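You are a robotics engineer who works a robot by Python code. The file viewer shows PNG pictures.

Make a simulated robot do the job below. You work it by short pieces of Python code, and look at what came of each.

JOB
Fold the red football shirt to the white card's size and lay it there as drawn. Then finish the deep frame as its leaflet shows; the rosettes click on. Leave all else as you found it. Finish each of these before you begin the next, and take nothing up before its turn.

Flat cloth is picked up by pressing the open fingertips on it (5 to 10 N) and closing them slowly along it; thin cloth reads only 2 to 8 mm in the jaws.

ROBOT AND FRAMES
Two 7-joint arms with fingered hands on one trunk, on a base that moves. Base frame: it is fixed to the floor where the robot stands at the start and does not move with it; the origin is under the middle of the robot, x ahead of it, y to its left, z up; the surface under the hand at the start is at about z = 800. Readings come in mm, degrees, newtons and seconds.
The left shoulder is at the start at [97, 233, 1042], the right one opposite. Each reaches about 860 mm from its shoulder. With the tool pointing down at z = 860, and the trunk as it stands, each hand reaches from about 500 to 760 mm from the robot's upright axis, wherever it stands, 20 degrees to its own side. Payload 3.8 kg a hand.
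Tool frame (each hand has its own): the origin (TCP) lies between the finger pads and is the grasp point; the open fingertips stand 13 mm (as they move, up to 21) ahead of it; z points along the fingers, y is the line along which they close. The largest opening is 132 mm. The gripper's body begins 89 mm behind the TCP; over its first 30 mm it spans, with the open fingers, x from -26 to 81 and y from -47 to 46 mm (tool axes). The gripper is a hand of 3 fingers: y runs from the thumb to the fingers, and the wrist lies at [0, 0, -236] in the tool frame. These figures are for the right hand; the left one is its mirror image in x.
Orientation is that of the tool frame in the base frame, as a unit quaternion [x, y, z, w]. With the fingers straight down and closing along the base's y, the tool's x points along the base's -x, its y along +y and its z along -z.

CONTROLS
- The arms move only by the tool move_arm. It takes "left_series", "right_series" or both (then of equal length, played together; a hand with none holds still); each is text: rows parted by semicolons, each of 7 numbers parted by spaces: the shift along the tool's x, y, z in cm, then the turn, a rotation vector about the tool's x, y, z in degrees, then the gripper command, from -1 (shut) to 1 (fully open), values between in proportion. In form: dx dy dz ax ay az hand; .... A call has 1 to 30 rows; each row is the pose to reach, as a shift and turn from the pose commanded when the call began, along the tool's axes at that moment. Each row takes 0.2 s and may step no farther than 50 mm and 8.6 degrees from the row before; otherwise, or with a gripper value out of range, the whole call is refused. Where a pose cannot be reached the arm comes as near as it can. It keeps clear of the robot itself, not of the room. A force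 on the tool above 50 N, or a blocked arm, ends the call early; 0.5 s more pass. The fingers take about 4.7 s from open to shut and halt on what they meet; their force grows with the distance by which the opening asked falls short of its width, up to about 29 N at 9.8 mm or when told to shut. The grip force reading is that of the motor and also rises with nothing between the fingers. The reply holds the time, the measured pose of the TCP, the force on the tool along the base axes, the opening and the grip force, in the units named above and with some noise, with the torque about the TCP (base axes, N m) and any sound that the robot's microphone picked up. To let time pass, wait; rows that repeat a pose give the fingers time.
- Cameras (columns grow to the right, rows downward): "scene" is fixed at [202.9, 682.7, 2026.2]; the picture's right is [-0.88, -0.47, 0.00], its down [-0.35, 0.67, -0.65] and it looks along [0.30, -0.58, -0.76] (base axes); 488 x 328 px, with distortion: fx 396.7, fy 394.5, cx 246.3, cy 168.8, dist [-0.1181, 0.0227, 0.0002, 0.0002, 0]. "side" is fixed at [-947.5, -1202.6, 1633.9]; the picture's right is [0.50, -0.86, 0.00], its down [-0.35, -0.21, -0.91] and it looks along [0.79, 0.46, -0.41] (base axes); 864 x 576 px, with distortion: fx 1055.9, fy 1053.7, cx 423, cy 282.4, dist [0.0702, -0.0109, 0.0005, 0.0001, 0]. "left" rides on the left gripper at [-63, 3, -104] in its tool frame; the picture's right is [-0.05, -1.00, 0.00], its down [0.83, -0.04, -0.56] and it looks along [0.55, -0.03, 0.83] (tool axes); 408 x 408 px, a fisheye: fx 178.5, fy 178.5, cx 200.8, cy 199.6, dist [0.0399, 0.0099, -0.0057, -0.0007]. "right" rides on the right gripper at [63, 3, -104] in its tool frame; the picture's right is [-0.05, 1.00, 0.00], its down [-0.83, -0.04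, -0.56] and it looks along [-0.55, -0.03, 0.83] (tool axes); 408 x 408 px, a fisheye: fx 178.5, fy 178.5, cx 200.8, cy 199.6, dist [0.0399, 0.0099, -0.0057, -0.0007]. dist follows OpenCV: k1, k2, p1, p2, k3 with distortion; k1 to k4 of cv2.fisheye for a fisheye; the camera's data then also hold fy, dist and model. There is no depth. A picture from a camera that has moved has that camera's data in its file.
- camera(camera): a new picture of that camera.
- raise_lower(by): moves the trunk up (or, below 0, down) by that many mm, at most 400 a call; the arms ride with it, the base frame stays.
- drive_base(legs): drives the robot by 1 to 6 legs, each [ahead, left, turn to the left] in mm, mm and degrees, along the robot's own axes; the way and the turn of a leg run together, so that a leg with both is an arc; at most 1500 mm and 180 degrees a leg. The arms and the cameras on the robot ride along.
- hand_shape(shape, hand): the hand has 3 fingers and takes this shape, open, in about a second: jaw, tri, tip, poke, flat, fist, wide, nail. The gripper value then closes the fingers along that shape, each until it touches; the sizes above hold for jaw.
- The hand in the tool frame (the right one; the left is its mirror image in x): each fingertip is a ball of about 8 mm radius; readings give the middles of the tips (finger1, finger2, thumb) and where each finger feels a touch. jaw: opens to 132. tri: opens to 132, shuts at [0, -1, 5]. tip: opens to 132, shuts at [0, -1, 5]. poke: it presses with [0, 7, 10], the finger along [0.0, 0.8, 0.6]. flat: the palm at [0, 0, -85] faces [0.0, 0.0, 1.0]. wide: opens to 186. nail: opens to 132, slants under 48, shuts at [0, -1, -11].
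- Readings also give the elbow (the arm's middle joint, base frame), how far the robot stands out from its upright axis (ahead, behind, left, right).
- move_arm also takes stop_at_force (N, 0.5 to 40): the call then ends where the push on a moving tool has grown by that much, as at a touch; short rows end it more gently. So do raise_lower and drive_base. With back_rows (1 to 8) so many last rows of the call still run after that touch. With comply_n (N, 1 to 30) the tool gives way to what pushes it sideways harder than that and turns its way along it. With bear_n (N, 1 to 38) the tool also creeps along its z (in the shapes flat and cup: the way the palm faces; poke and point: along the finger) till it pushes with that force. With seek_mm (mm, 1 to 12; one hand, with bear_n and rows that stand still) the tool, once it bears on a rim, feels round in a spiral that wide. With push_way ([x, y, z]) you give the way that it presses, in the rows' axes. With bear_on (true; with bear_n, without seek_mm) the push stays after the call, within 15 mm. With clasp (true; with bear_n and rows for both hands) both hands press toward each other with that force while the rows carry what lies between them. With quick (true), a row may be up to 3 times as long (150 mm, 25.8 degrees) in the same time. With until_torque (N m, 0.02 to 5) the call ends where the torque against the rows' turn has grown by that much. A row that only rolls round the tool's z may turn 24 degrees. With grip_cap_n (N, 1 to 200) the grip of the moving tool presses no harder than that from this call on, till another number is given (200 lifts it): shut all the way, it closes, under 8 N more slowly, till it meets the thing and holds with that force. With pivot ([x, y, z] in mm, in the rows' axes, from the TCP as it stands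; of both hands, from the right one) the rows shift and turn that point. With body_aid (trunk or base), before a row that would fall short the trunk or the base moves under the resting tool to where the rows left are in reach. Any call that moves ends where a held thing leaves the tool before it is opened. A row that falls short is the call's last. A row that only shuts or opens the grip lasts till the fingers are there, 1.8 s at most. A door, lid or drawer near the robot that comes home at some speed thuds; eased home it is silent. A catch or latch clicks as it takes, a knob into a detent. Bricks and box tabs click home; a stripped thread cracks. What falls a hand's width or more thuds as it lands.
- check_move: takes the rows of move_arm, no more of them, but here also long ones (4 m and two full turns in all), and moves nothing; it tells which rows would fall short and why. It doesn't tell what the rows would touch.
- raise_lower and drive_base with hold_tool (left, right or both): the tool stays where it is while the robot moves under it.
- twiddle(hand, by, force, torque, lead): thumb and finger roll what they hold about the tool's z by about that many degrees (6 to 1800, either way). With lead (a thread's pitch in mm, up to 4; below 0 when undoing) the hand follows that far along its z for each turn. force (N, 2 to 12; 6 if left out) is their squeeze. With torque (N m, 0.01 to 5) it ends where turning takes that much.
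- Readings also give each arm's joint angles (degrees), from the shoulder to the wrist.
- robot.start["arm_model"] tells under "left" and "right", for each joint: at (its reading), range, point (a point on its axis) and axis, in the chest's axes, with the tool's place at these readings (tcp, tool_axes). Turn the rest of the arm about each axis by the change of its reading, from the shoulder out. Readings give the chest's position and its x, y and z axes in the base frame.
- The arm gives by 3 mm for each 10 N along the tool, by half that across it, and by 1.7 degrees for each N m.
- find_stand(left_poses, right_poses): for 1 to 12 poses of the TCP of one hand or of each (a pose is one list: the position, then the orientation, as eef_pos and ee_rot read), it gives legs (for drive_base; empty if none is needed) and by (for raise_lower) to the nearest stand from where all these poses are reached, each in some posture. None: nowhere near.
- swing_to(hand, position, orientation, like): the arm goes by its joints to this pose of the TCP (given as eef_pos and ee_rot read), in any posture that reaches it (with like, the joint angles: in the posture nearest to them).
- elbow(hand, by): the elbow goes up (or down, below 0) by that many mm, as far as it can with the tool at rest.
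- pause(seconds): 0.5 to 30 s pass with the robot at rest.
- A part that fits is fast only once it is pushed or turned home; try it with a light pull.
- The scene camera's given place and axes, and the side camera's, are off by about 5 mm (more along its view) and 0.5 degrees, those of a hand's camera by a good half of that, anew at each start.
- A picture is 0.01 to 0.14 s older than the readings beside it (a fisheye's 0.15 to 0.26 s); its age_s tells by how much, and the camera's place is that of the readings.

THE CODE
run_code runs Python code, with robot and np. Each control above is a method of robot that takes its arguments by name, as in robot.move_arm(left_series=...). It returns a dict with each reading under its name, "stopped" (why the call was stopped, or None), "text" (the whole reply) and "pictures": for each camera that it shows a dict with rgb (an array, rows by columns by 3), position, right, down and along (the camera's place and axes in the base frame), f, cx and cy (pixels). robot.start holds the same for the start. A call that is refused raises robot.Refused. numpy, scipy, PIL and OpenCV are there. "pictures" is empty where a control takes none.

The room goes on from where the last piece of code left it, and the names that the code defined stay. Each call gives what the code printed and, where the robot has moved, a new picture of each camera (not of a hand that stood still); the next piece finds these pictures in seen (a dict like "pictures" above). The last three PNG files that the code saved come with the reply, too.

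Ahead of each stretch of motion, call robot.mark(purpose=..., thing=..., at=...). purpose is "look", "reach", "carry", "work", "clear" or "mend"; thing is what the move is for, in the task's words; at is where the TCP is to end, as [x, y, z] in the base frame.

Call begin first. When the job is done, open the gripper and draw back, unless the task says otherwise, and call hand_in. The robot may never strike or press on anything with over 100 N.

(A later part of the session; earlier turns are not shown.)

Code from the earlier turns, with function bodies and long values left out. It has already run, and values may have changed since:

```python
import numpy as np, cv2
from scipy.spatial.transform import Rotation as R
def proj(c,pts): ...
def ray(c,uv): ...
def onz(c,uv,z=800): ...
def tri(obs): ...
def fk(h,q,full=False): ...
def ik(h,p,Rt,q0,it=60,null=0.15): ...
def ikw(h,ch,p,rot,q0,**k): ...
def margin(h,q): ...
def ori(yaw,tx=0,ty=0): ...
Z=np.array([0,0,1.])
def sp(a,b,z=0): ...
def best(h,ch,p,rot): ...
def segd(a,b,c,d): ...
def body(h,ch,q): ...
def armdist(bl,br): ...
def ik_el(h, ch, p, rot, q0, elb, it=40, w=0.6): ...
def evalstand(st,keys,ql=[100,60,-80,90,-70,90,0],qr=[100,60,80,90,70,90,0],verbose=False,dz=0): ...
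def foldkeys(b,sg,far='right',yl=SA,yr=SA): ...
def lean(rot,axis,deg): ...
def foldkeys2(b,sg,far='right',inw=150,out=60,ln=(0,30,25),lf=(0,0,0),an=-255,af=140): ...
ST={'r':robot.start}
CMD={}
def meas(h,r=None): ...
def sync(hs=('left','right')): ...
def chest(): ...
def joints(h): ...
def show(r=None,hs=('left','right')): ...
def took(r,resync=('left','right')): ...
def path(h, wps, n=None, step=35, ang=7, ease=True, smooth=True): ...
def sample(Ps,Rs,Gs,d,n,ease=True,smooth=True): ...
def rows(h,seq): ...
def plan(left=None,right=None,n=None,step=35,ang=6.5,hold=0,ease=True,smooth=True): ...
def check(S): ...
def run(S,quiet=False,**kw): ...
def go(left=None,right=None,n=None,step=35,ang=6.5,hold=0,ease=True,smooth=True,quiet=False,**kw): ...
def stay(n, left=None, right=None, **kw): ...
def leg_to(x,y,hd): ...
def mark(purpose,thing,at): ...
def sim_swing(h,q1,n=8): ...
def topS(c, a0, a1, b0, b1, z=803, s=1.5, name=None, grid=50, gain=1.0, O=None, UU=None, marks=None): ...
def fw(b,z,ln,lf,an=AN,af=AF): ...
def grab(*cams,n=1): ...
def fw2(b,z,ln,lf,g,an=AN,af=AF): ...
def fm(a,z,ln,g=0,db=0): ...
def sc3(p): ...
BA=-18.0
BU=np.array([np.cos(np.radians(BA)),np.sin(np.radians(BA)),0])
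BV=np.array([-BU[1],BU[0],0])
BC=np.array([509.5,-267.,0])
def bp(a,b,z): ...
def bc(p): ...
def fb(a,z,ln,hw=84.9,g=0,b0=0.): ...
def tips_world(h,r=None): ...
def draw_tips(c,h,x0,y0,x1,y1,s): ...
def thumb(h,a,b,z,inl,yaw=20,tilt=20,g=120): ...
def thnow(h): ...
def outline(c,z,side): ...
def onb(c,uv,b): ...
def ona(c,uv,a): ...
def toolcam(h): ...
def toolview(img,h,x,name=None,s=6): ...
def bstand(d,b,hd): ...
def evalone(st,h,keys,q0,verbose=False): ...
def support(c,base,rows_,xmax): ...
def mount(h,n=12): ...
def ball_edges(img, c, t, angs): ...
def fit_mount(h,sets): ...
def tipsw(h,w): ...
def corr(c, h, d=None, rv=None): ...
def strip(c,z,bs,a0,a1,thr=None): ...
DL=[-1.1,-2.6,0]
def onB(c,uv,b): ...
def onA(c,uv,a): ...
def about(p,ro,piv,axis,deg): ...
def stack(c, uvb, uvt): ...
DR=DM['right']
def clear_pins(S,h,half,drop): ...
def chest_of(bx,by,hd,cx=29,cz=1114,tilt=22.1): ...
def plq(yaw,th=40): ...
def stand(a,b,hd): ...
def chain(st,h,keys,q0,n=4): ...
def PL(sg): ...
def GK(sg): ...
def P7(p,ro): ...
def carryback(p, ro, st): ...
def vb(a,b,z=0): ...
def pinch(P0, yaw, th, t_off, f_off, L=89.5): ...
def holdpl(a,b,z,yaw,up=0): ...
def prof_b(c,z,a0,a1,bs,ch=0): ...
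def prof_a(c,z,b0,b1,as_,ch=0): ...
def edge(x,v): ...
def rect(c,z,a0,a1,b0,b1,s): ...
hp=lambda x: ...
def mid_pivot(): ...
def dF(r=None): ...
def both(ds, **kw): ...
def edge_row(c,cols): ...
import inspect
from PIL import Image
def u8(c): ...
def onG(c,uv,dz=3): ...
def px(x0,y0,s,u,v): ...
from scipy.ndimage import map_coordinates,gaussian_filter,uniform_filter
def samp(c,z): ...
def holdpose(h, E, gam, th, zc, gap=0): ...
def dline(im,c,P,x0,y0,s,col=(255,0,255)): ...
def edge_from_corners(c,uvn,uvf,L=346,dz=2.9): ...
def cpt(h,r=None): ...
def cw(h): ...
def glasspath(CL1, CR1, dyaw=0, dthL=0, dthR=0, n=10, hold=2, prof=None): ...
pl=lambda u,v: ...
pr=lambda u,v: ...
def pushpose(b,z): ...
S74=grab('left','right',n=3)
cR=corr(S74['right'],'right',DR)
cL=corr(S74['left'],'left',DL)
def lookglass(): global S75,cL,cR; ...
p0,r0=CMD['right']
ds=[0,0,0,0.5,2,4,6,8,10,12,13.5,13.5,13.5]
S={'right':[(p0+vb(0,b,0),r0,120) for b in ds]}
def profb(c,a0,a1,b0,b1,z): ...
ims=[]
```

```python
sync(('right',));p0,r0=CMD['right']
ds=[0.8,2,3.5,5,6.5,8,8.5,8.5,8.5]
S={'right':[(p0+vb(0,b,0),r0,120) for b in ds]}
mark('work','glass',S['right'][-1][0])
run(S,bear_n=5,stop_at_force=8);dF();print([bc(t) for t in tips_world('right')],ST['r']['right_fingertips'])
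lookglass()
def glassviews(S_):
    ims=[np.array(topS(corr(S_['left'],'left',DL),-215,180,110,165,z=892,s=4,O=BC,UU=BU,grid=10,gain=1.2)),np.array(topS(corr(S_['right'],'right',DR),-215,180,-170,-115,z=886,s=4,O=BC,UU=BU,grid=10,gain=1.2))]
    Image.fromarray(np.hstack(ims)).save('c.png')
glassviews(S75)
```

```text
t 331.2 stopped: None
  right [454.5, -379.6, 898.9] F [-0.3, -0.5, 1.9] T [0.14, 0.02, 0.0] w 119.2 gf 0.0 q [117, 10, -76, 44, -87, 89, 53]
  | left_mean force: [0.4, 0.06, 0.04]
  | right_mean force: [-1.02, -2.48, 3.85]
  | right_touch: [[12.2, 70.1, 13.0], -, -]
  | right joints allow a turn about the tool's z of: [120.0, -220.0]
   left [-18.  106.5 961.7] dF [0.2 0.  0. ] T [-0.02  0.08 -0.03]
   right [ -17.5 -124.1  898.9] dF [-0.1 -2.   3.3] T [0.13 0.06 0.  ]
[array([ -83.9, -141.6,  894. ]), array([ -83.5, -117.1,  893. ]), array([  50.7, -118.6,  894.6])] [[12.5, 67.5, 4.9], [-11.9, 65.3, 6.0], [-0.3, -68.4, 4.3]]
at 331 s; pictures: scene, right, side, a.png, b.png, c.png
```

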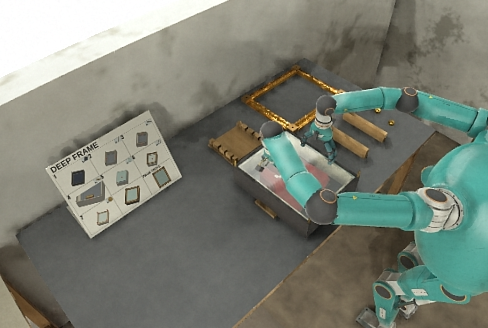

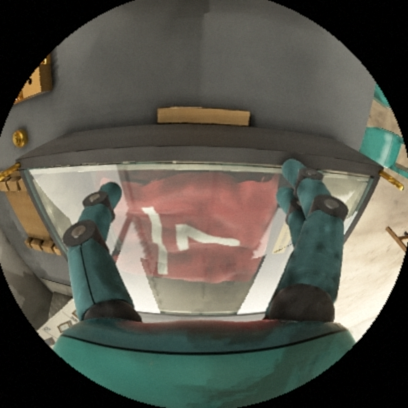

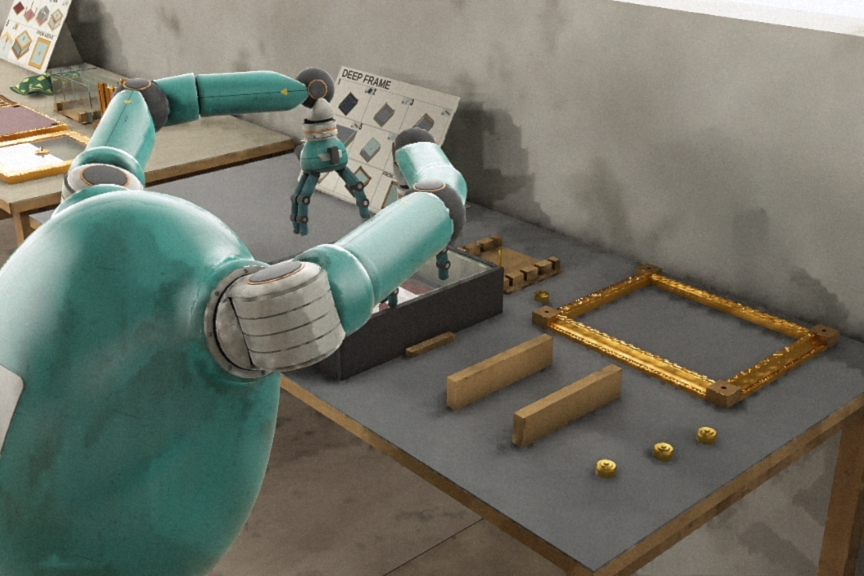

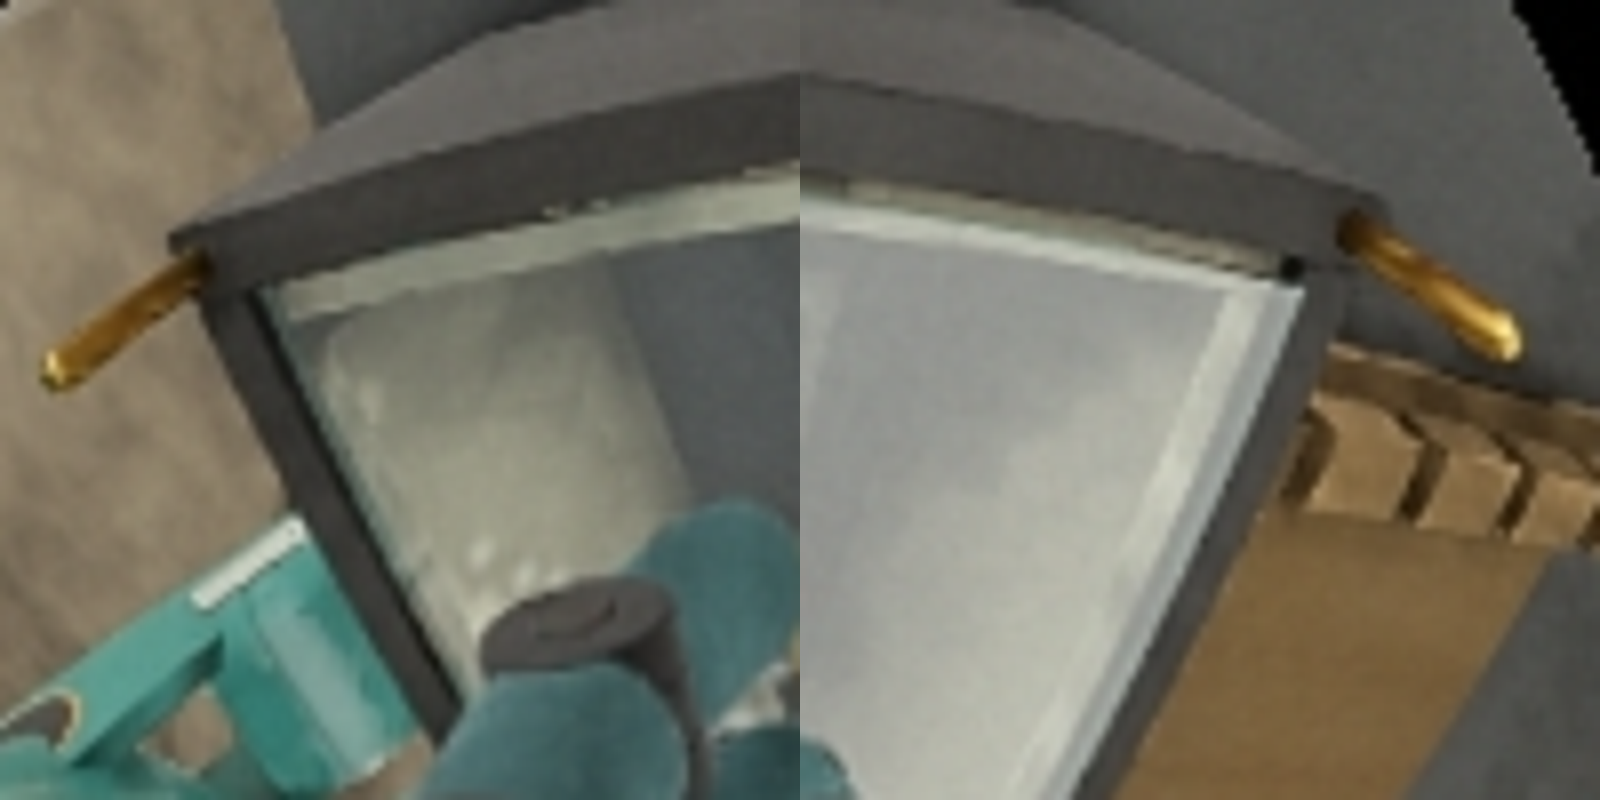

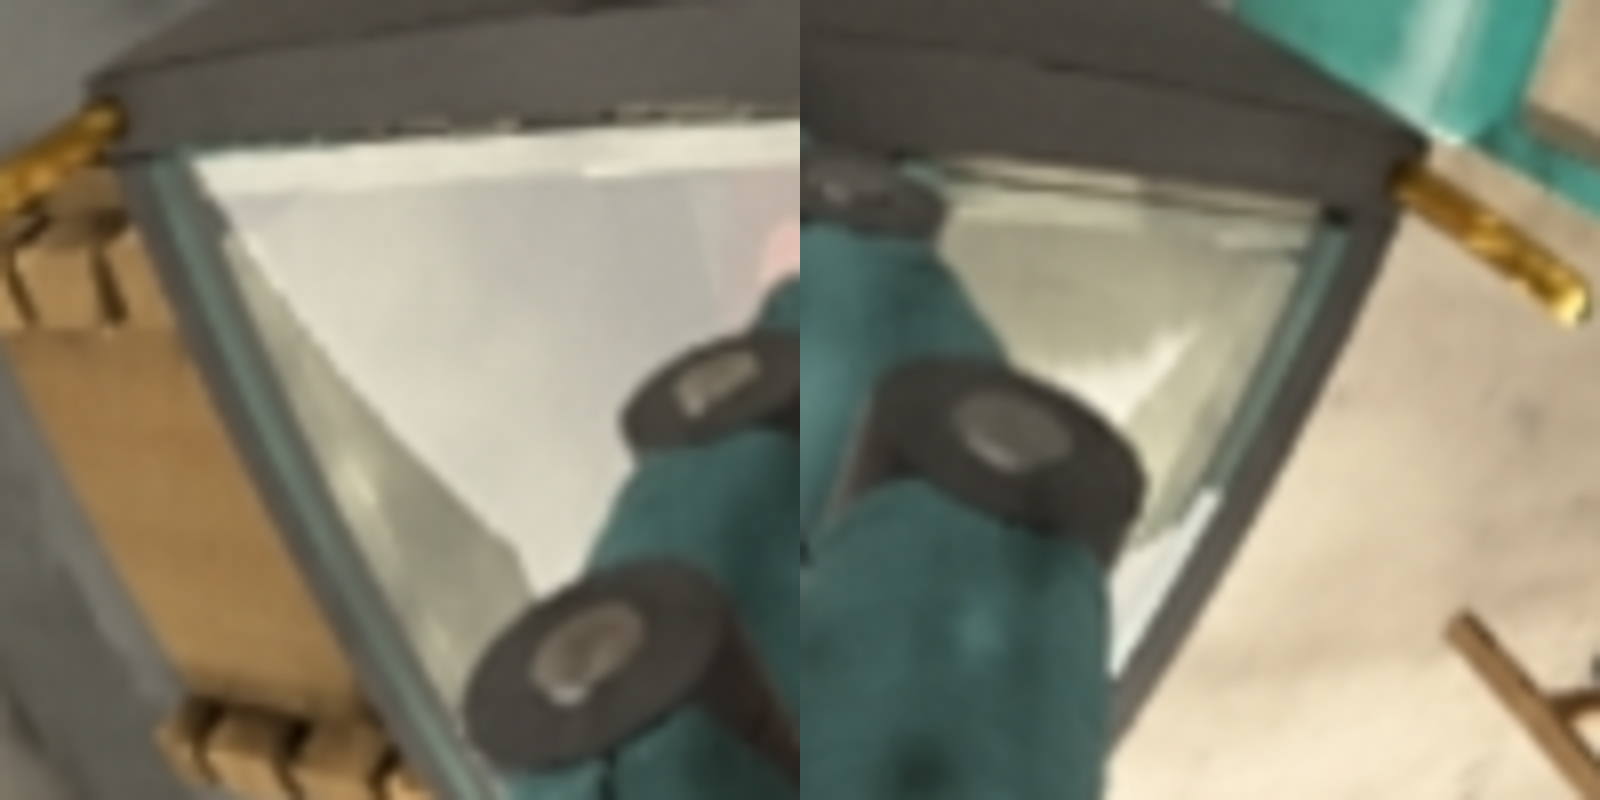

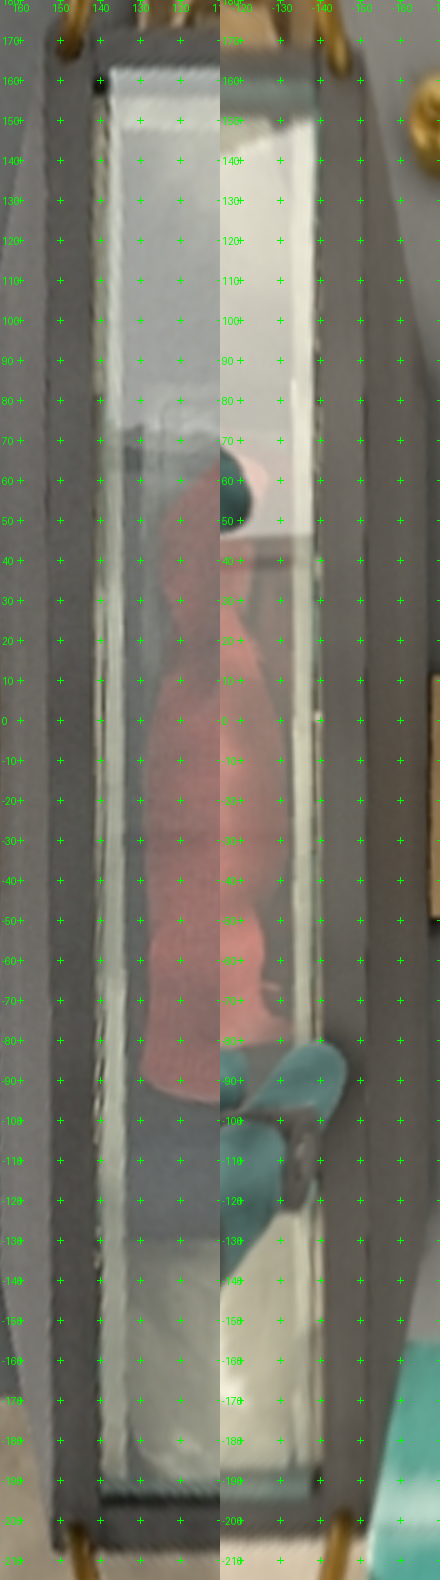

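```python
r=took(robot.pause(seconds=0.5),());show(r,('right',))
lookglass();glassviews(S75)
```

```text
t 331.7 stopped: None
  right [454.1, -379.9, 899.0] F [-0.4, -0.5, 0.9] T [0.1, -0.09, 0.01] w 120.2 gf 0.0 q [117, 10, -76, 44, -86, 89, 53]
  | left_mean force: [0.4, 0.06, 0.02]
  | right_mean force: [-0.18, -0.74, 1.11]
at 332 s; pictures: scene, side, a.png, b.png, c.png
```

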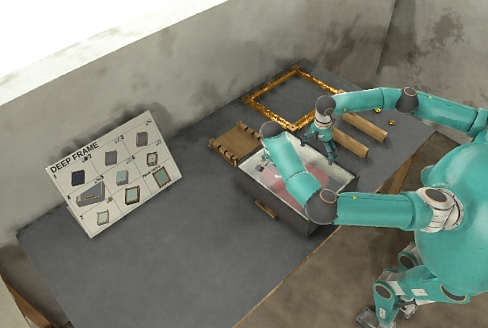

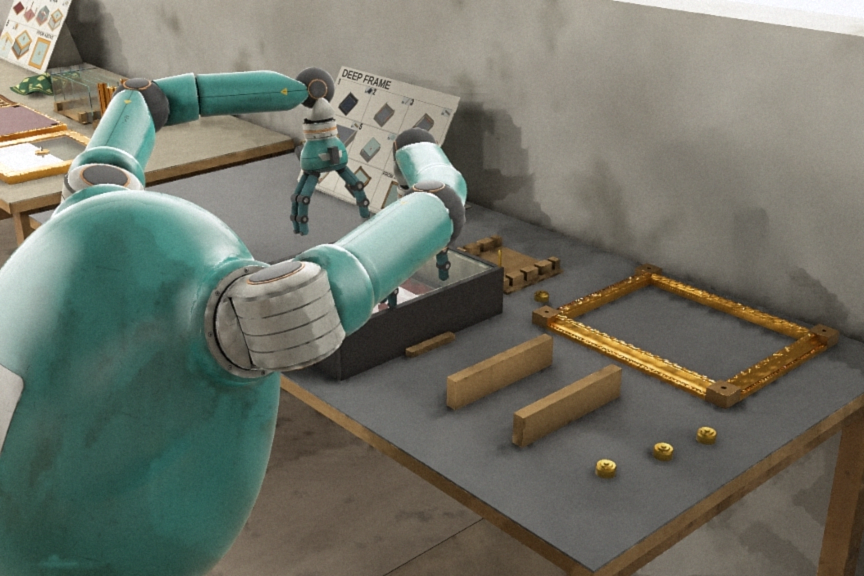

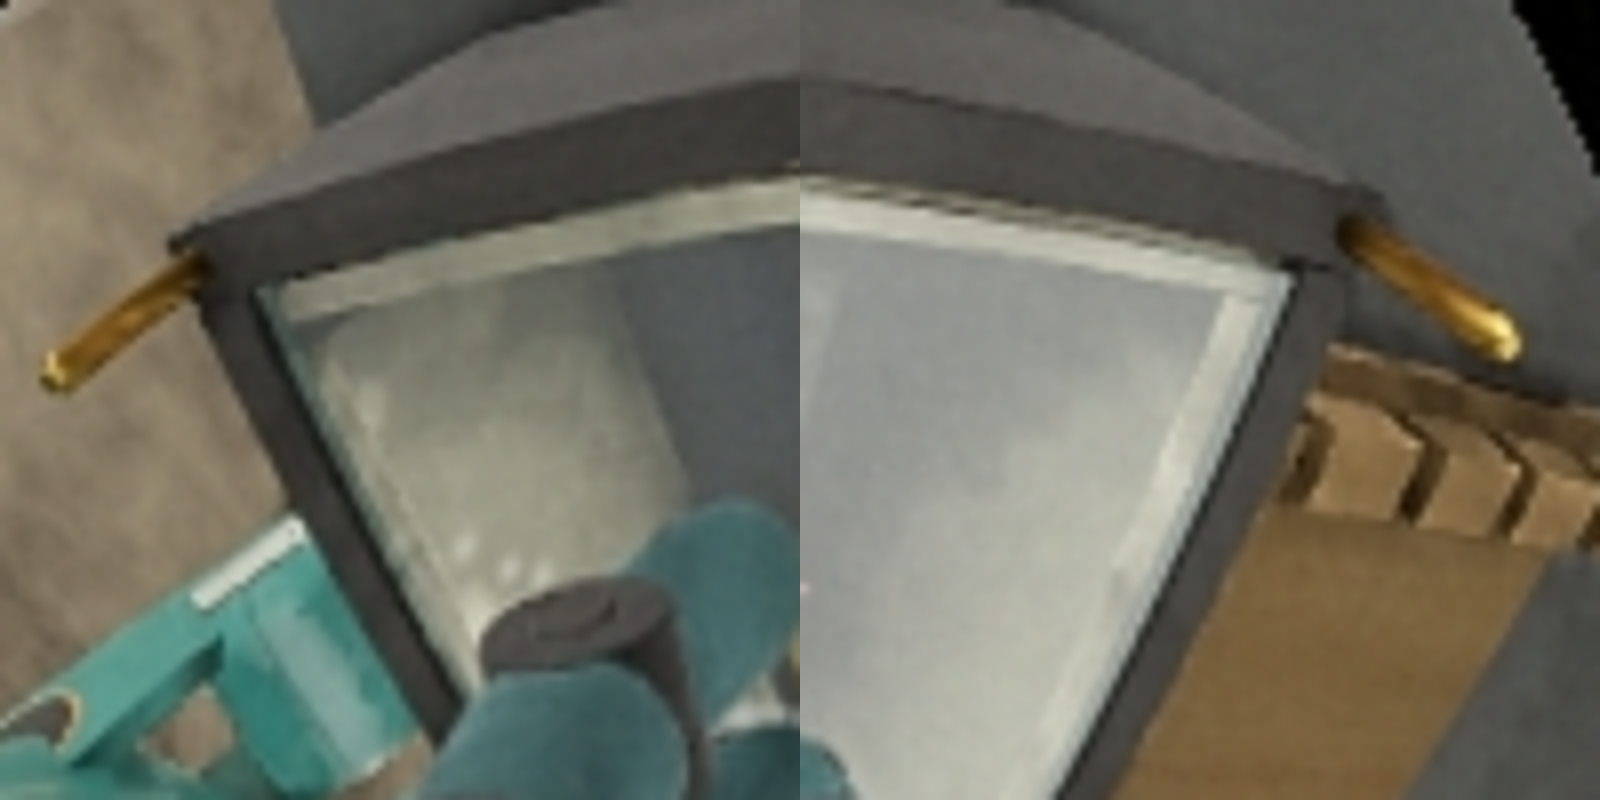

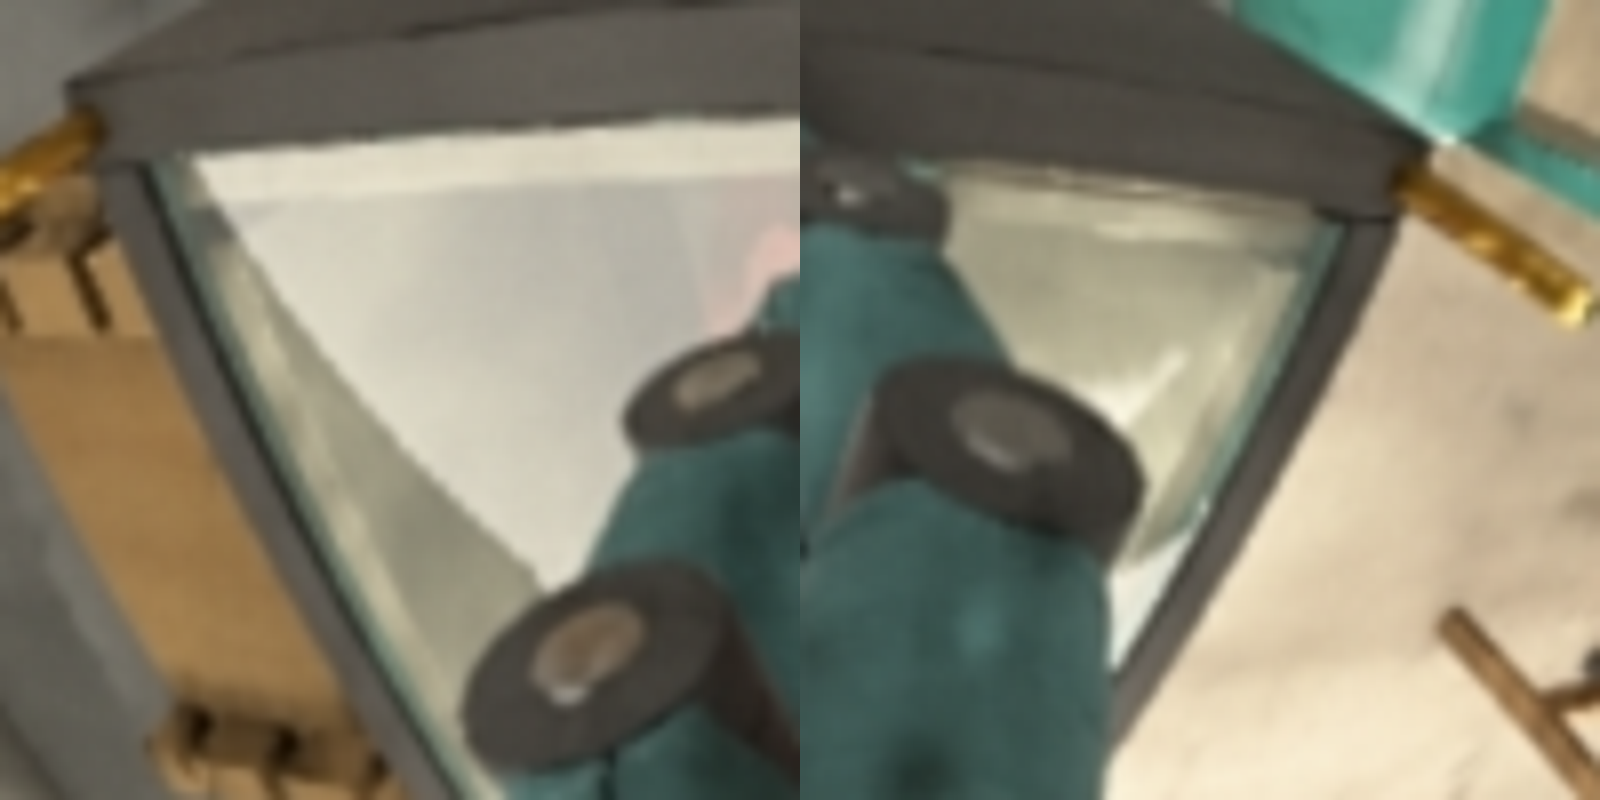

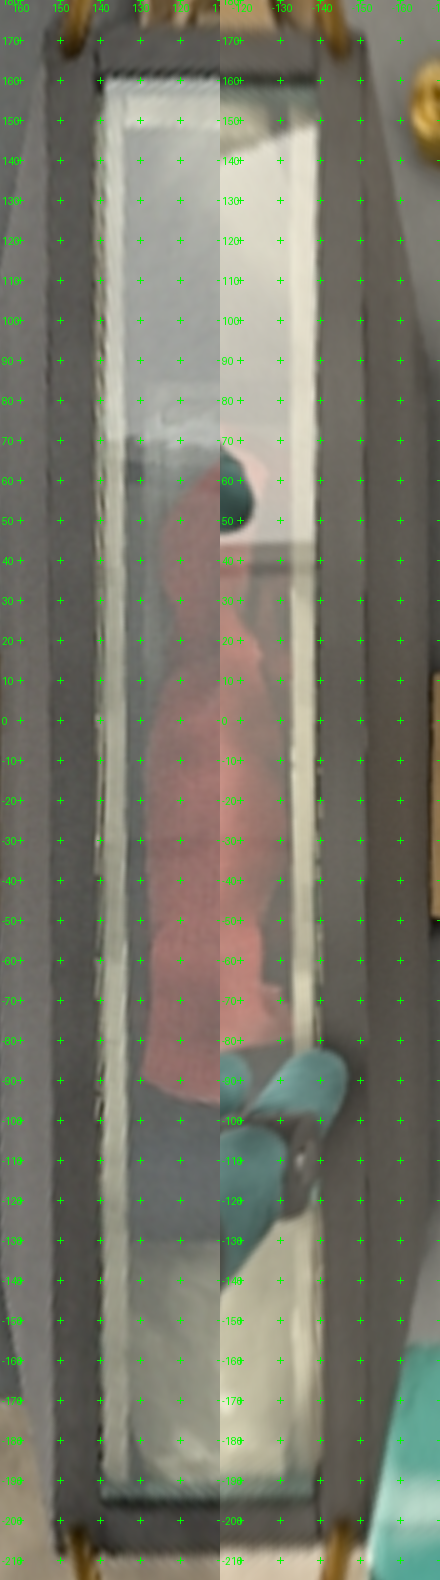

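```python
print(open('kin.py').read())
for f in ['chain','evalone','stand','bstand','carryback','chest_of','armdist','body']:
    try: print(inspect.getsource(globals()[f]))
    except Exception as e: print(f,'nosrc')
print(P7)
S76=grab('scene','side',n=4)
Image.fromarray(u8(S76['scene'])).resize((1464,984),Image.LANCZOS).save('a.png')
Image.fromarray(u8(S76['side'])).crop((500,240,860,430)).resize((1800,950),Image.LANCZOS).save('b.png')
```

```text
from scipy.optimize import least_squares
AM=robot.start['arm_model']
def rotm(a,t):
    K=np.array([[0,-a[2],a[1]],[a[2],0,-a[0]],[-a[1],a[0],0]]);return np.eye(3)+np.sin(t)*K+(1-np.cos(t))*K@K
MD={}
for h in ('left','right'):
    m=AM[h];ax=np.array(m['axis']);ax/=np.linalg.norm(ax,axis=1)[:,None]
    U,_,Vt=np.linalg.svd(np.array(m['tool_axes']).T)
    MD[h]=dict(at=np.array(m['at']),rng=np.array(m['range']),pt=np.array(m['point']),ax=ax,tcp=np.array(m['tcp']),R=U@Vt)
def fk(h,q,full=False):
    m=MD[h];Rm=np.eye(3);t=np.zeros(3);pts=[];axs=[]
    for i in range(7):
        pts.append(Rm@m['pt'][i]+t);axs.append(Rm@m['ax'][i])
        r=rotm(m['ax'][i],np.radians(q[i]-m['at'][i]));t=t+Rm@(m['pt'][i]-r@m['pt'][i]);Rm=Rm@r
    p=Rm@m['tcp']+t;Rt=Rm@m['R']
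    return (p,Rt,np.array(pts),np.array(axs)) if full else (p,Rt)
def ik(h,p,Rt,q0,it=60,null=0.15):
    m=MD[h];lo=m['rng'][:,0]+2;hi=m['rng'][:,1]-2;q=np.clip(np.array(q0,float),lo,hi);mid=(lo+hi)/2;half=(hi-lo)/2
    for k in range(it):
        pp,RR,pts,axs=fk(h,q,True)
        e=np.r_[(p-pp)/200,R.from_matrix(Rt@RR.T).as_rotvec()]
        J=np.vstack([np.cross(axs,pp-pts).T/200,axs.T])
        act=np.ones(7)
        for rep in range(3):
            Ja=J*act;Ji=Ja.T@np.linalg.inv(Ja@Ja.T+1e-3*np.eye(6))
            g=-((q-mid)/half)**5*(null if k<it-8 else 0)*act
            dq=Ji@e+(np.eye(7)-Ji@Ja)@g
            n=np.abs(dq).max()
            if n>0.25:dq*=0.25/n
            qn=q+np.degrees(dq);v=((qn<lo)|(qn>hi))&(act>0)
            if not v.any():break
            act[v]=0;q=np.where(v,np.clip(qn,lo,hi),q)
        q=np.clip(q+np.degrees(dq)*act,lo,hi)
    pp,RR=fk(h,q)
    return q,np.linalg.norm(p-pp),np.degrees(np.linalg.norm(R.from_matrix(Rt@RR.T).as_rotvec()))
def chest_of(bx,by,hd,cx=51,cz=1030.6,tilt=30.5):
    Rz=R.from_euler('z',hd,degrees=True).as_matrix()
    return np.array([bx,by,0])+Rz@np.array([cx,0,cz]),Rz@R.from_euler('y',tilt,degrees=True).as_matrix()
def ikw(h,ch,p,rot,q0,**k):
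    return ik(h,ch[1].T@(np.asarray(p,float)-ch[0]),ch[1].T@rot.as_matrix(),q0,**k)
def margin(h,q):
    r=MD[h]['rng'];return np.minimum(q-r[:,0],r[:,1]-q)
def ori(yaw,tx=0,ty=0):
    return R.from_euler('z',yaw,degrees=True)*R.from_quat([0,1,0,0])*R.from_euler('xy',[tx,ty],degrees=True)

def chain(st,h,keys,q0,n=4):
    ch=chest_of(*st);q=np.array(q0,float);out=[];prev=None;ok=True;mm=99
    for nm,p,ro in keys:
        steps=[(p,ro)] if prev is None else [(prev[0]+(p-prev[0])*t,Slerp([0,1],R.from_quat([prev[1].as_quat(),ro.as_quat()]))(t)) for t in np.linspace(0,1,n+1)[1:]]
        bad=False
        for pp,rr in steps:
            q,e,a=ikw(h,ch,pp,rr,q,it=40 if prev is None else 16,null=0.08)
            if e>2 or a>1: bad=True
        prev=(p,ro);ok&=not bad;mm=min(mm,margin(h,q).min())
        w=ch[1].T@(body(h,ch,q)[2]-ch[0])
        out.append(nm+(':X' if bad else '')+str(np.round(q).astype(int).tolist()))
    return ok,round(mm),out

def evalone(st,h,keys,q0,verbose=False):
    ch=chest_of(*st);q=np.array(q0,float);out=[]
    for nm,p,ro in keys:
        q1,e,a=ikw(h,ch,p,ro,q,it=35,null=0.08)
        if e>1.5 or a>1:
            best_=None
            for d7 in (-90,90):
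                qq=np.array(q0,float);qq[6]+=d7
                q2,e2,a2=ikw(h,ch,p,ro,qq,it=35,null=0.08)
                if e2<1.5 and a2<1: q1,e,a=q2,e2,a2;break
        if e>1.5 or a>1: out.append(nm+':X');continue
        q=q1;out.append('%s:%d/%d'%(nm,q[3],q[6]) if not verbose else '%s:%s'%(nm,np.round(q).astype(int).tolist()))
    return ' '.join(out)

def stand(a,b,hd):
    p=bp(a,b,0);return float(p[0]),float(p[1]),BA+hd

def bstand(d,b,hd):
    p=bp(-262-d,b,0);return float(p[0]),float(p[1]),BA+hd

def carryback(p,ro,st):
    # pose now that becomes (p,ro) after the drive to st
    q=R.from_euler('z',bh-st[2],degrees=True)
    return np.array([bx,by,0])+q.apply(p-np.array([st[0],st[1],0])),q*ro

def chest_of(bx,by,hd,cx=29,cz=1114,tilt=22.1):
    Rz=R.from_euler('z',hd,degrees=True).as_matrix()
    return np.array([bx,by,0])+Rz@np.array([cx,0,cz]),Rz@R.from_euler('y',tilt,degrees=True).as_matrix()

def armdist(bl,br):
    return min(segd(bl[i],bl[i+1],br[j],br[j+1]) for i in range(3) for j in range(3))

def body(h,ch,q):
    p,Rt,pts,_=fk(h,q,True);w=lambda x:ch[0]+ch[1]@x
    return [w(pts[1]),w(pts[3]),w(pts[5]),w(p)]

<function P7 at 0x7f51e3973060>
at 332 s; pictures: a.png, b.png
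```

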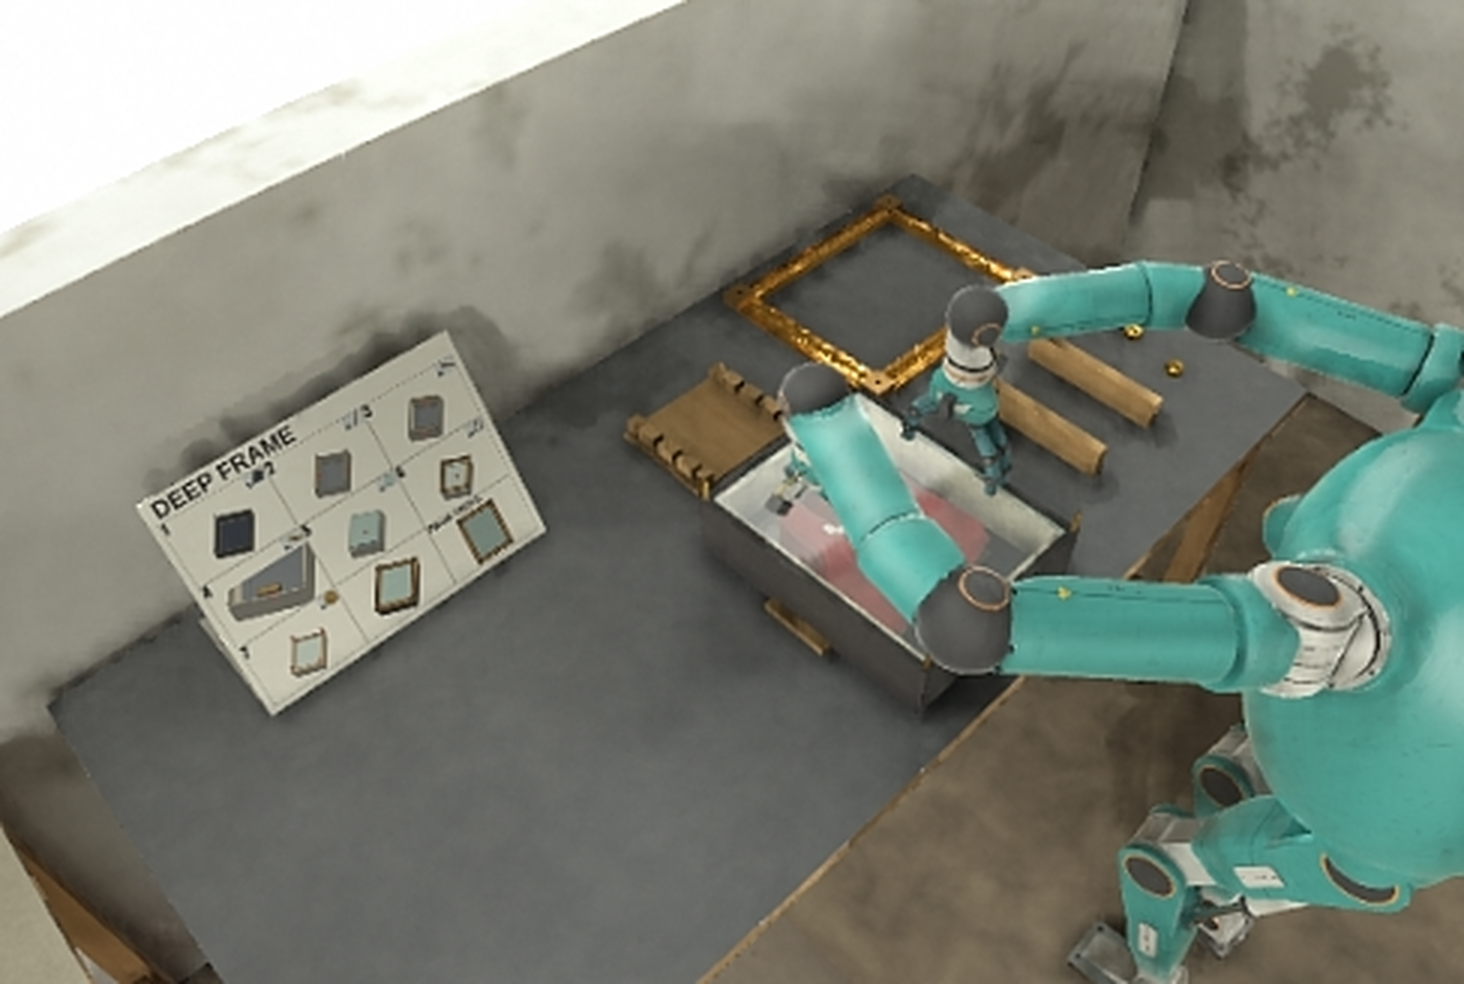

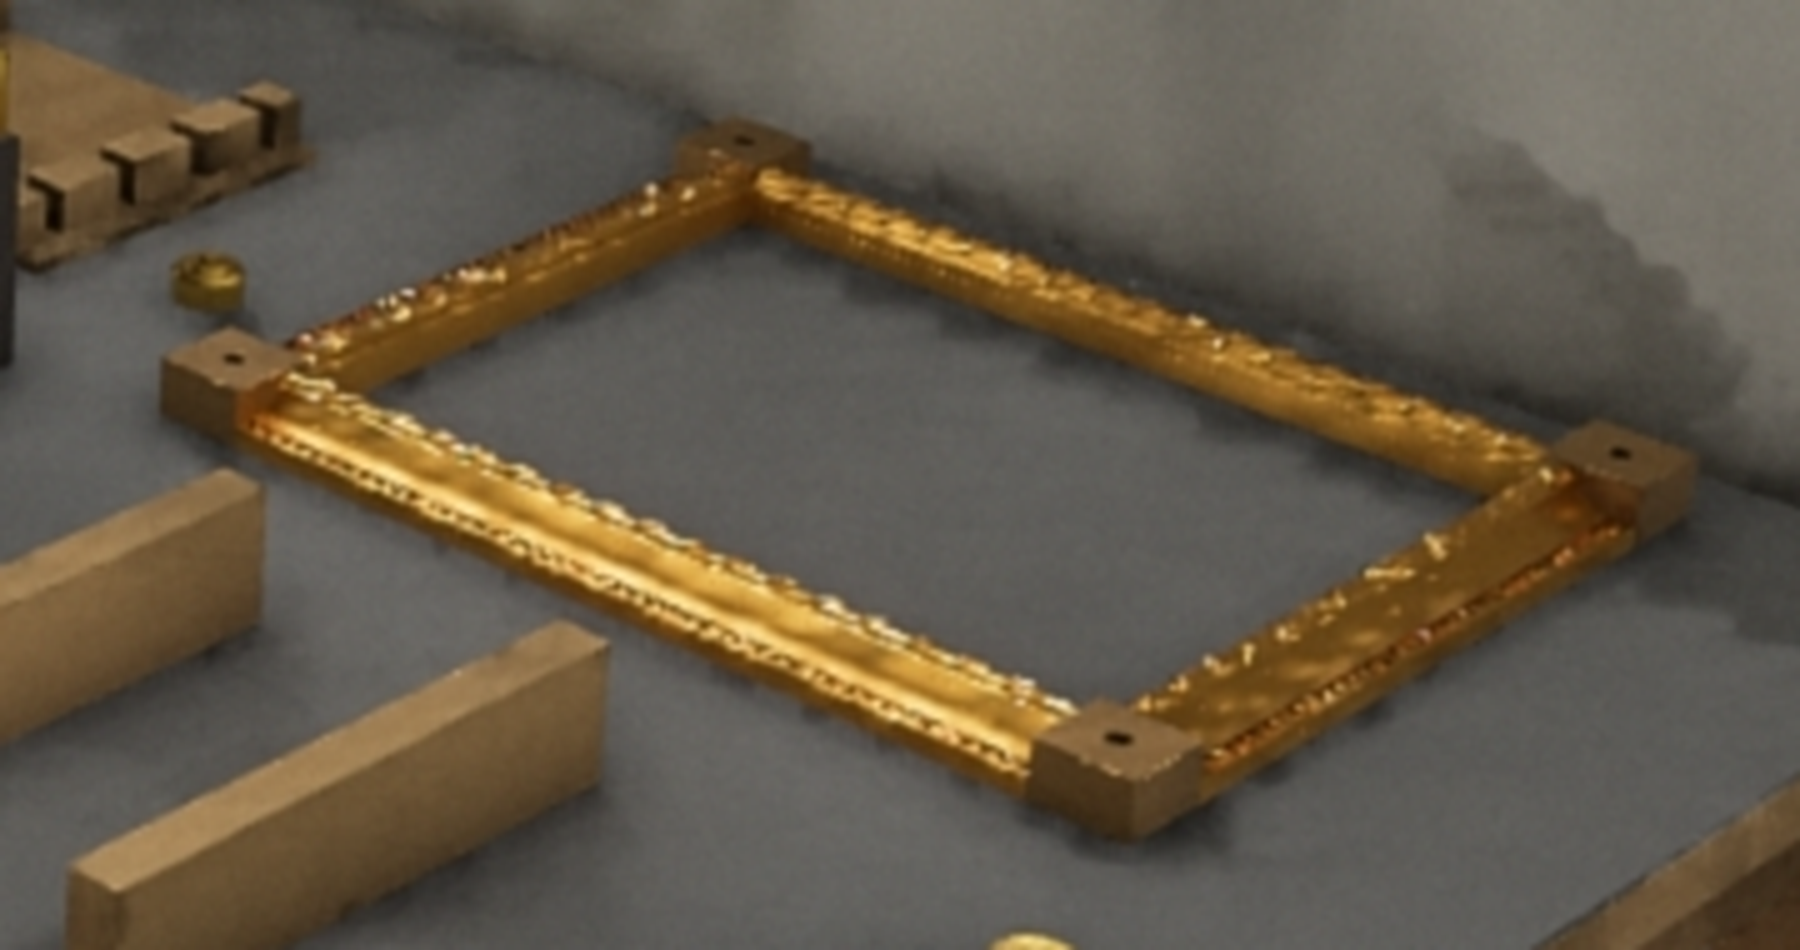

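```python
cs=S76['side']
H={k:bc(onz(cs,px(500,240,5,*v),822)) for k,v in dict(NL=(234,359),NR=(1119,738),FL=(744,141),FR=(1620,453)).items()};print(H)
MC=np.array([339.,-410.])
def mpose(h,c,z,yaw,tau,off=0,half=180.,ro_only=False):
    # hand on a short bar of the moulding whose centre is c (a,b), turned by yaw from how it lies
    q=R.from_euler('z',yaw,degrees=True);s=1 if h=='left' else -1
    ro=q*lean(ori(BA+(180 if h=='left' else 0)),BV,-tau)
    return bp(c[0],c[1],z)+q.apply(vb(off,s*half)),ro
print(mpose('right',MC,815,0,12)[1].apply([0,0,1])@BU)
TR={'hi':(29,1114,22.1),'mid':(51,1030.6,30.5)}
def ch_(st,tr): return chest_of(*st,*TR[tr])
qL,qR=joints('left'),joints('right')
def seq(ch,h,poses,q):
    out=[];q=np.array(q,float)
    for p,ro in poses:
        q,e,a=ikw(h,ch,p,ro,q,it=40,null=0.08);out.append((q.copy(),e,a))
    return out
for tr in TR:
  for a0 in (-425,-440):
    for tau,off in ((8,-25),(12,-20),(12,0),(16,0),(20,0),(16,-20)):
        ch=ch_(stand(a0,-410,0),tr);txt=''
        for h,q0 in (('left',[110,50,-85,50,-75,80,-50]),('right',[110,50,-85,50,-75,80,-50])):
            o=seq(ch,h,[mpose(h,MC,815,0,tau,off)],q0)[0];txt+=' %s %s e%.0f/%.1f'%(h,np.round(o[0]).astype(int).tolist(),o[1],o[2])
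        print(tr,a0,tau,off,txt)
```

```text
{'NL': array([ 187.3, -232.7,  822. ]), 'NR': array([ 189.4, -591.8,  822. ]), 'FL': array([ 478.3, -232.7,  822. ]), 'FR': array([ 481. , -592.1,  822. ])}
0.20791169081775931
hi -425 8 -25  left [106, 26, -93, 18, -75, 72, 105] e15/0.5 right [106, 26, -92, 18, -75, 72, 105] e15/0.5
hi -425 12 -20  left [106, 20, -90, 6, -76, 70, 98] e4/0.2 right [106, 20, -90, 6, -76, 70, 98] e4/0.2
hi -425 12 0  left [105, 19, -91, 4, -74, 70, 97] e25/0.7 right [105, 19, -91, 4, -74, 70, 97] e25/0.7
hi -425 16 0  left [105, 19, -90, 4, -76, 66, 98] e10/0.2 right [105, 19, -90, 4, -76, 66, 98] e10/0.2
hi -425 20 0  left [106, 29, -93, 27, -81, 59, 112] e0/0.0 right [106, 29, -93, 27, -81, 59, 112] e0/0.0
hi -425 16 -20  left [106, 32, -93, 33, -80, 62, 114] e0/0.0 right [106, 32, -93, 33, -80, 62, 114] e0/0.0
hi -440 8 -25  left [106, 27, -93, 21, -74, 71, 106] e30/1.2 right [106, 27, -93, 21, -74, 71, 106] e30/1.2
hi -440 12 -20  left [106, 28, -93, 23, -76, 66, 107] e19/1.2 right [106, 19, -91, 4, -74, 70, 97] e20/0.6
hi -440 12 0  left [105, 20, -92, 6, -73, 69, 98] e39/1.3 right [105, 20, -92, 6, -73, 69, 98] e39/1.3
hi -440 16 0  left [105, 20, -92, 6, -74, 65, 99] e25/0.8 right [105, 20, -92, 6, -74, 65, 98] e25/0.8
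hi -440 20 0  left [105, 19, -90, 5, -77, 61, 98] e10/0.3 right [105, 18, -90, 4, -77, 61, 98] e11/0.2
hi -440 16 -20  left [105, 20, -90, 6, -77, 66, 99] e4/0.2 right [105, 20, -90, 6, -77, 66, 99] e4/0.2
mid -425 8 -25  left [122, 37, -92, 34, -76, 79, 112] e0/0.0 right [122, 37, -92, 34, -76, 79, 112] e0/0.0
mid -425 12 -20  left [122, 42, -93, 43, -79, 74, 117] e0/0.0 right [122, 42, -93, 43, -79, 74, 117] e0/0.0
mid -425 12 0  left [122, 33, -91, 24, -78, 76, 107] e0/0.0 right [122, 33, -91, 24, -78, 76, 107] e0/0.0
mid -425 16 0  left [122, 40, -93, 40, -81, 70, 117] e0/0.0 right [122, 40, -93, 40, -81, 70, 117] e0/0.0
mid -425 20 0  left [122, 45, -93, 50, -85, 65, 123] e0/0.0 right [122, 45, -93, 50, -85, 65, 123] e0/0.0
mid -425 16 -20  left [122, 46, -93, 52, -83, 69, 123] e0/0.0 right [122, 46, -93, 52, -83, 69, 123] e0/0.0
mid -440 8 -25  left [122, 28, -91, 14, -76, 81, 102] e2/0.3 right [122, 28, -91, 14, -76, 81, 102] e2/0.3
mid -440 12 -20  left [122, 36, -92, 30, -78, 75, 111] e0/0.0 right [122, 36, -92, 30, -78, 75, 111] e0/0.0
mid -440 12 0  left [121, 23, -91, 4, -75, 78, 97] e11/0.4 right [121, 23, -91, 4, -75, 78, 97] e11/0.4
mid -440 16 0  left [121, 33, -92, 25, -79, 72, 109] e0/0.0 right [121, 33, -92, 25, -79, 72, 109] e0/0.0
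mid -440 20 0  left [122, 40, -93, 40, -83, 66, 118] e0/0.0 right [122, 40, -93, 40, -83, 66, 118] e0/0.0
mid -440 16 -20  left [122, 42, -93, 43, -81, 70, 119] e0/0.0 right [122, 42, -93, 43, -81, 70, 119] e0/0.0
at 332 s; pictures: none, as the robot has not moved
```

```python
c=S76['scene'];bx,by,bh=ST['r']['robot x, y, heading'];fw=np.array([np.cos(np.radians(bh)),np.sin(np.radians(bh)),0]);lf=np.cross(Z,fw)
def sag(c,uv,y=0,base=None):
    o=np.asarray(c['position']);d=np.ravel(ray(c,uv));b0=np.array([bx,by,0]) if base is None else base;t=(y-(o-b0)@lf)/(d@lf);p=o+t*d-b0;return np.round([p@fw,p[2]])
for uv in ((1300,520),(1270,560),(1244,700),(1252,745),(1275,795),(1310,835),(1360,865),(1420,878)):
    print(uv,[sag(c,(uv[0]/3,uv[1]/3),y) for y in (0,60)])
for nm,uv in (('left knee',(1118,865)),('right knee',(1193,770)),('left toe',(1068,960))): print(nm,[sag(c,(uv[0]/3,uv[1]/3),y) for y in (-100,100,150)])
print('table edge',bc(onz(c,(1000/3,692/3),800)),bc(onz(c,(1308/3,392/3),800)),bc(onz(c,(700/3,980/3),800)))
print('right wall foot',bc(onz(c,(1385/3,430/3),0)),bc(onz(c,(1320/3,398/3),0)))
print('leg',bc(onz(c,(1190/3,580/3),300)))
PC=np.array([-17.,0.])
for tr in ('mid','hi'):
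  for a0,b0,hd in ((-460,-330,48),(-470,-330,60),(-460,-400,55),(-460,-410,45),(-470,-280,40),(-460,-410,65)):
    ch=ch_(stand(a0,b0,hd),tr);txt=''
    for h in ('left','right'):
        o=seq(ch,h,[mpose(h,PC,z,90,13) for z in (960,903)],[120,50,-90,60,-78,75,110 if h=='left' else 70])
        txt+=' %s %s e%.0f/%.0f'%(h,np.round(o[1][0]).astype(int).tolist(),o[0][1],o[1][1])
    print(tr,a0,b0,hd,txt)
```

```text
(1300, 520) [array([ 152., 1024.]), array([ 141., 1082.])]
(1270, 560) [array([160., 943.]), array([ 149., 1006.])]
(1244, 700) [array([103., 696.]), array([ 94., 773.])]
(1252, 745) [array([ 63., 627.]), array([ 57., 708.])]
(1275, 795) [array([  1., 566.]), array([ -1., 651.])]
(1310, 835) [array([-66., 542.]), array([-65., 628.])]
(1360, 865) [array([-139.,  558.]), array([-133.,  643.])]
(1420, 878) [array([-201.,  616.]), array([-192.,  698.])]
left knee [array([149., -63.]), array([116., 305.]), array([108., 397.])]
right knee [array([126., 342.]), array([ 97., 639.]), array([ 89., 713.])]
left toe [array([ 134., -545.]), array([103., -92.]), array([96., 21.])]
table edge [-262.6   54.9  800. ] [-271.  -711.4  800. ] [-263.6  551.2  800. ]
right wall foot [ -271.5 -1723.5     0. ] [  -98.8 -1705.9     0. ]
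leg [-232.4 -697.1  300. ]
mid -460 -330 48  left [168, 32, -137, 95, -25, 62, 170] e46/42 right [124, 67, -82, 73, -76, 81, 81] e0/0
mid -470 -330 60  left [168, 19, -129, 84, -26, 64, 170] e35/32 right [118, 89, -79, 84, -76, 81, 83] e0/0
mid -460 -400 55  left [168, 29, -137, 89, -30, 61, 170] e28/25 right [123, 67, -83, 64, -76, 81, 80] e0/0
mid -460 -410 45  left [168, 38, -145, 94, -30, 61, 170] e36/37 right [127, 43, -84, 39, -75, 83, 70] e0/0
mid -470 -280 40  left [168, 33, -140, 97, -19, 61, 170] e60/56 right [125, 62, -82, 70, -75, 81, 76] e0/0
mid -460 -410 65  left [168, 19, -132, 81, -31, 61, 170] e17/16 right [119, 83, -81, 75, -77, 81, 83] e0/0
hi -460 -330 48  left [168, 17, -145, 107, -16, 37, 170] e17/20 right [108, 60, -85, 67, -77, 71, 77] e0/0
hi -470 -330 60  left [168, 2, -144, 94, -9, 39, 170] e15/10 right [102, 81, -84, 80, -76, 69, 81] e0/0
hi -460 -400 55  left [160, 18, -145, 95, -24, 41, 170] e7/7 right [108, 59, -85, 58, -76, 72, 76] e0/0
hi -460 -410 45  left [155, 35, -145, 99, -33, 47, 170] e33/17 right [112, 30, -83, 23, -74, 78, 60] e0/0
hi -470 -280 40  left [168, 19, -145, 111, -11, 36, 170] e23/22 right [110, 55, -85, 65, -76, 72, 72] e0/0
hi -460 -410 65  left [164, 4, -145, 88, -18, 39, 170] e0/0 right [103, 76, -84, 70, -76, 70, 81] e0/0
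at 332 s; pictures: none, as the robot has not moved
```

```python
def mpose(h,c,z,yaw,tau,off=0,half=180.):
    q=R.from_euler('z',yaw,degrees=True);s=1 if h=='left' else -1
    ro=q*lean(ori(BA),BV,-tau)
    return bp(c[0],c[1],z)+q.apply(vb(off,s*half)),ro
Q0={'left':[122,45,-92,50,-78,75,-60],'right':[122,45,-92,50,-78,75,110]}
for a0 in (-430,):
  for tau,off in ((10,-15),(12,-12),(12,-20),(8,-28)):
    ch=ch_(stand(a0,-410,0),'mid');txt=''
    for h in ('left','right'):
        o=seq(ch,h,[mpose(h,MC,z,0,tau,off) for z in (870,815)],Q0[h]);txt+=' %s %s e%.0f/%.0f'%(h,np.round(o[1][0]).astype(int).tolist(),o[0][1],o[1][1])
    print(a0,tau,off,txt)
for tr in ('mid',):
  for a0,b0,hd in ((-475,-330,48),(-475,-330,35),(-475,-380,45),(-475,-280,35),(-475,-280,25),(-475,-330,25),(-490,-330,40),(-475,-410,55),(-480,-240,30)):
    ch=ch_(stand(a0,b0,hd),tr);txt='';bd={}
    for h in ('left','right'):
        o=seq(ch,h,[mpose(h,PC,z,90,11,-15) for z in (960,903)],Q0[h]);bd[h]=body(h,ch,o[1][0])
        txt+=' %s %s e%.0f/%.0f'%(h,np.round(o[1][0]).astype(int).tolist(),o[0][1],o[1][1])
    print(tr,a0,b0,hd,txt,round(armdist(bd['left'],bd['right'])),'elbows',bc(bd['left'][1]),bc(bd['right'][1]))
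```

```text
-430 10 -15  left [121, 34, -86, 26, -82, 79, -71] e0/0 right [121, 34, -87, 26, -82, 79, 109] e0/0
-430 12 -12  left [121, 37, -86, 32, -83, 76, -68] e0/0 right [121, 37, -87, 32, -83, 76, 112] e0/0
-430 12 -20  left [121, 40, -87, 39, -84, 76, -64] e0/0 right [121, 40, -88, 39, -83, 76, 116] e0/0
-430 8 -28  left [121, 37, -87, 32, -81, 80, -68] e0/0 right [121, 37, -88, 32, -80, 80, 112] e0/0
mid -475 -330 48  left [141, 43, -85, 111, -76, 89, 49] e0/0 right [124, 68, -83, 70, -75, 83, 78] e0/0 343 elbows [-413.7  143.  1169.9] [  72.2 -343.9 1110. ]
mid -475 -330 35  left [138, 59, -85, 124, -75, 91, 58] e0/0 right [128, 42, -84, 46, -74, 85, 67] e0/0 318 elbows [-378.9  175.2 1166.3] [  22.5 -322.3 1104.1]
mid -475 -380 45  left [138, 52, -86, 112, -77, 90, 43] e0/0 right [127, 51, -85, 50, -74, 84, 72] e0/0 329 elbows [-433.7  120.4 1163.8] [  41.9 -331.8 1104.9]
mid -475 -280 35  left [140, 51, -83, 124, -73, 91, 66] e0/0 right [127, 53, -84, 62, -74, 83, 72] e0/0 331 elbows [-343.7  197.7 1173.2] [  44.4 -333.5 1109.9]
mid -475 -280 25  left [138, 63, -82, 133, -71, 92, 73] e0/0 right [130, 32, -83, 40, -73, 86, 61] e0/0 299 elbows [-311.1  214.4 1167.9] [  -4.5 -305.6 1101.8]
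mid -475 -330 25  left [136, 72, -83, 133, -73, 93, 64] e0/0 right [132, 18, -83, 18, -73, 87, 54] e22/13 269 elbows [-353.2  193.9 1158.1] [ -45.5 -291.2 1091.5]
mid -490 -330 40  left [139, 51, -86, 116, -75, 90, 53] e0/0 right [127, 51, -84, 52, -74, 84, 69] e0/0 322 elbows [-398.6  158.3 1168.2] [  28.3 -325.4 1105.6]
mid -475 -410 55  left [139, 42, -87, 100, -78, 89, 31] e0/0 right [124, 65, -84, 59, -75, 84, 76] e0/0 340 elbows [-466.   68. 1161.] [  64.4 -341.  1106.5]
mid -480 -240 30  left [141, 50, -82, 126, -71, 91, 75] e0/0 right [128, 51, -84, 62, -73, 83, 69] e0/0 314 elbows [-301.8  217.  1176. ] [  30.5 -327.  1110.1]
at 332 s; pictures: none, as the robot has not moved
```

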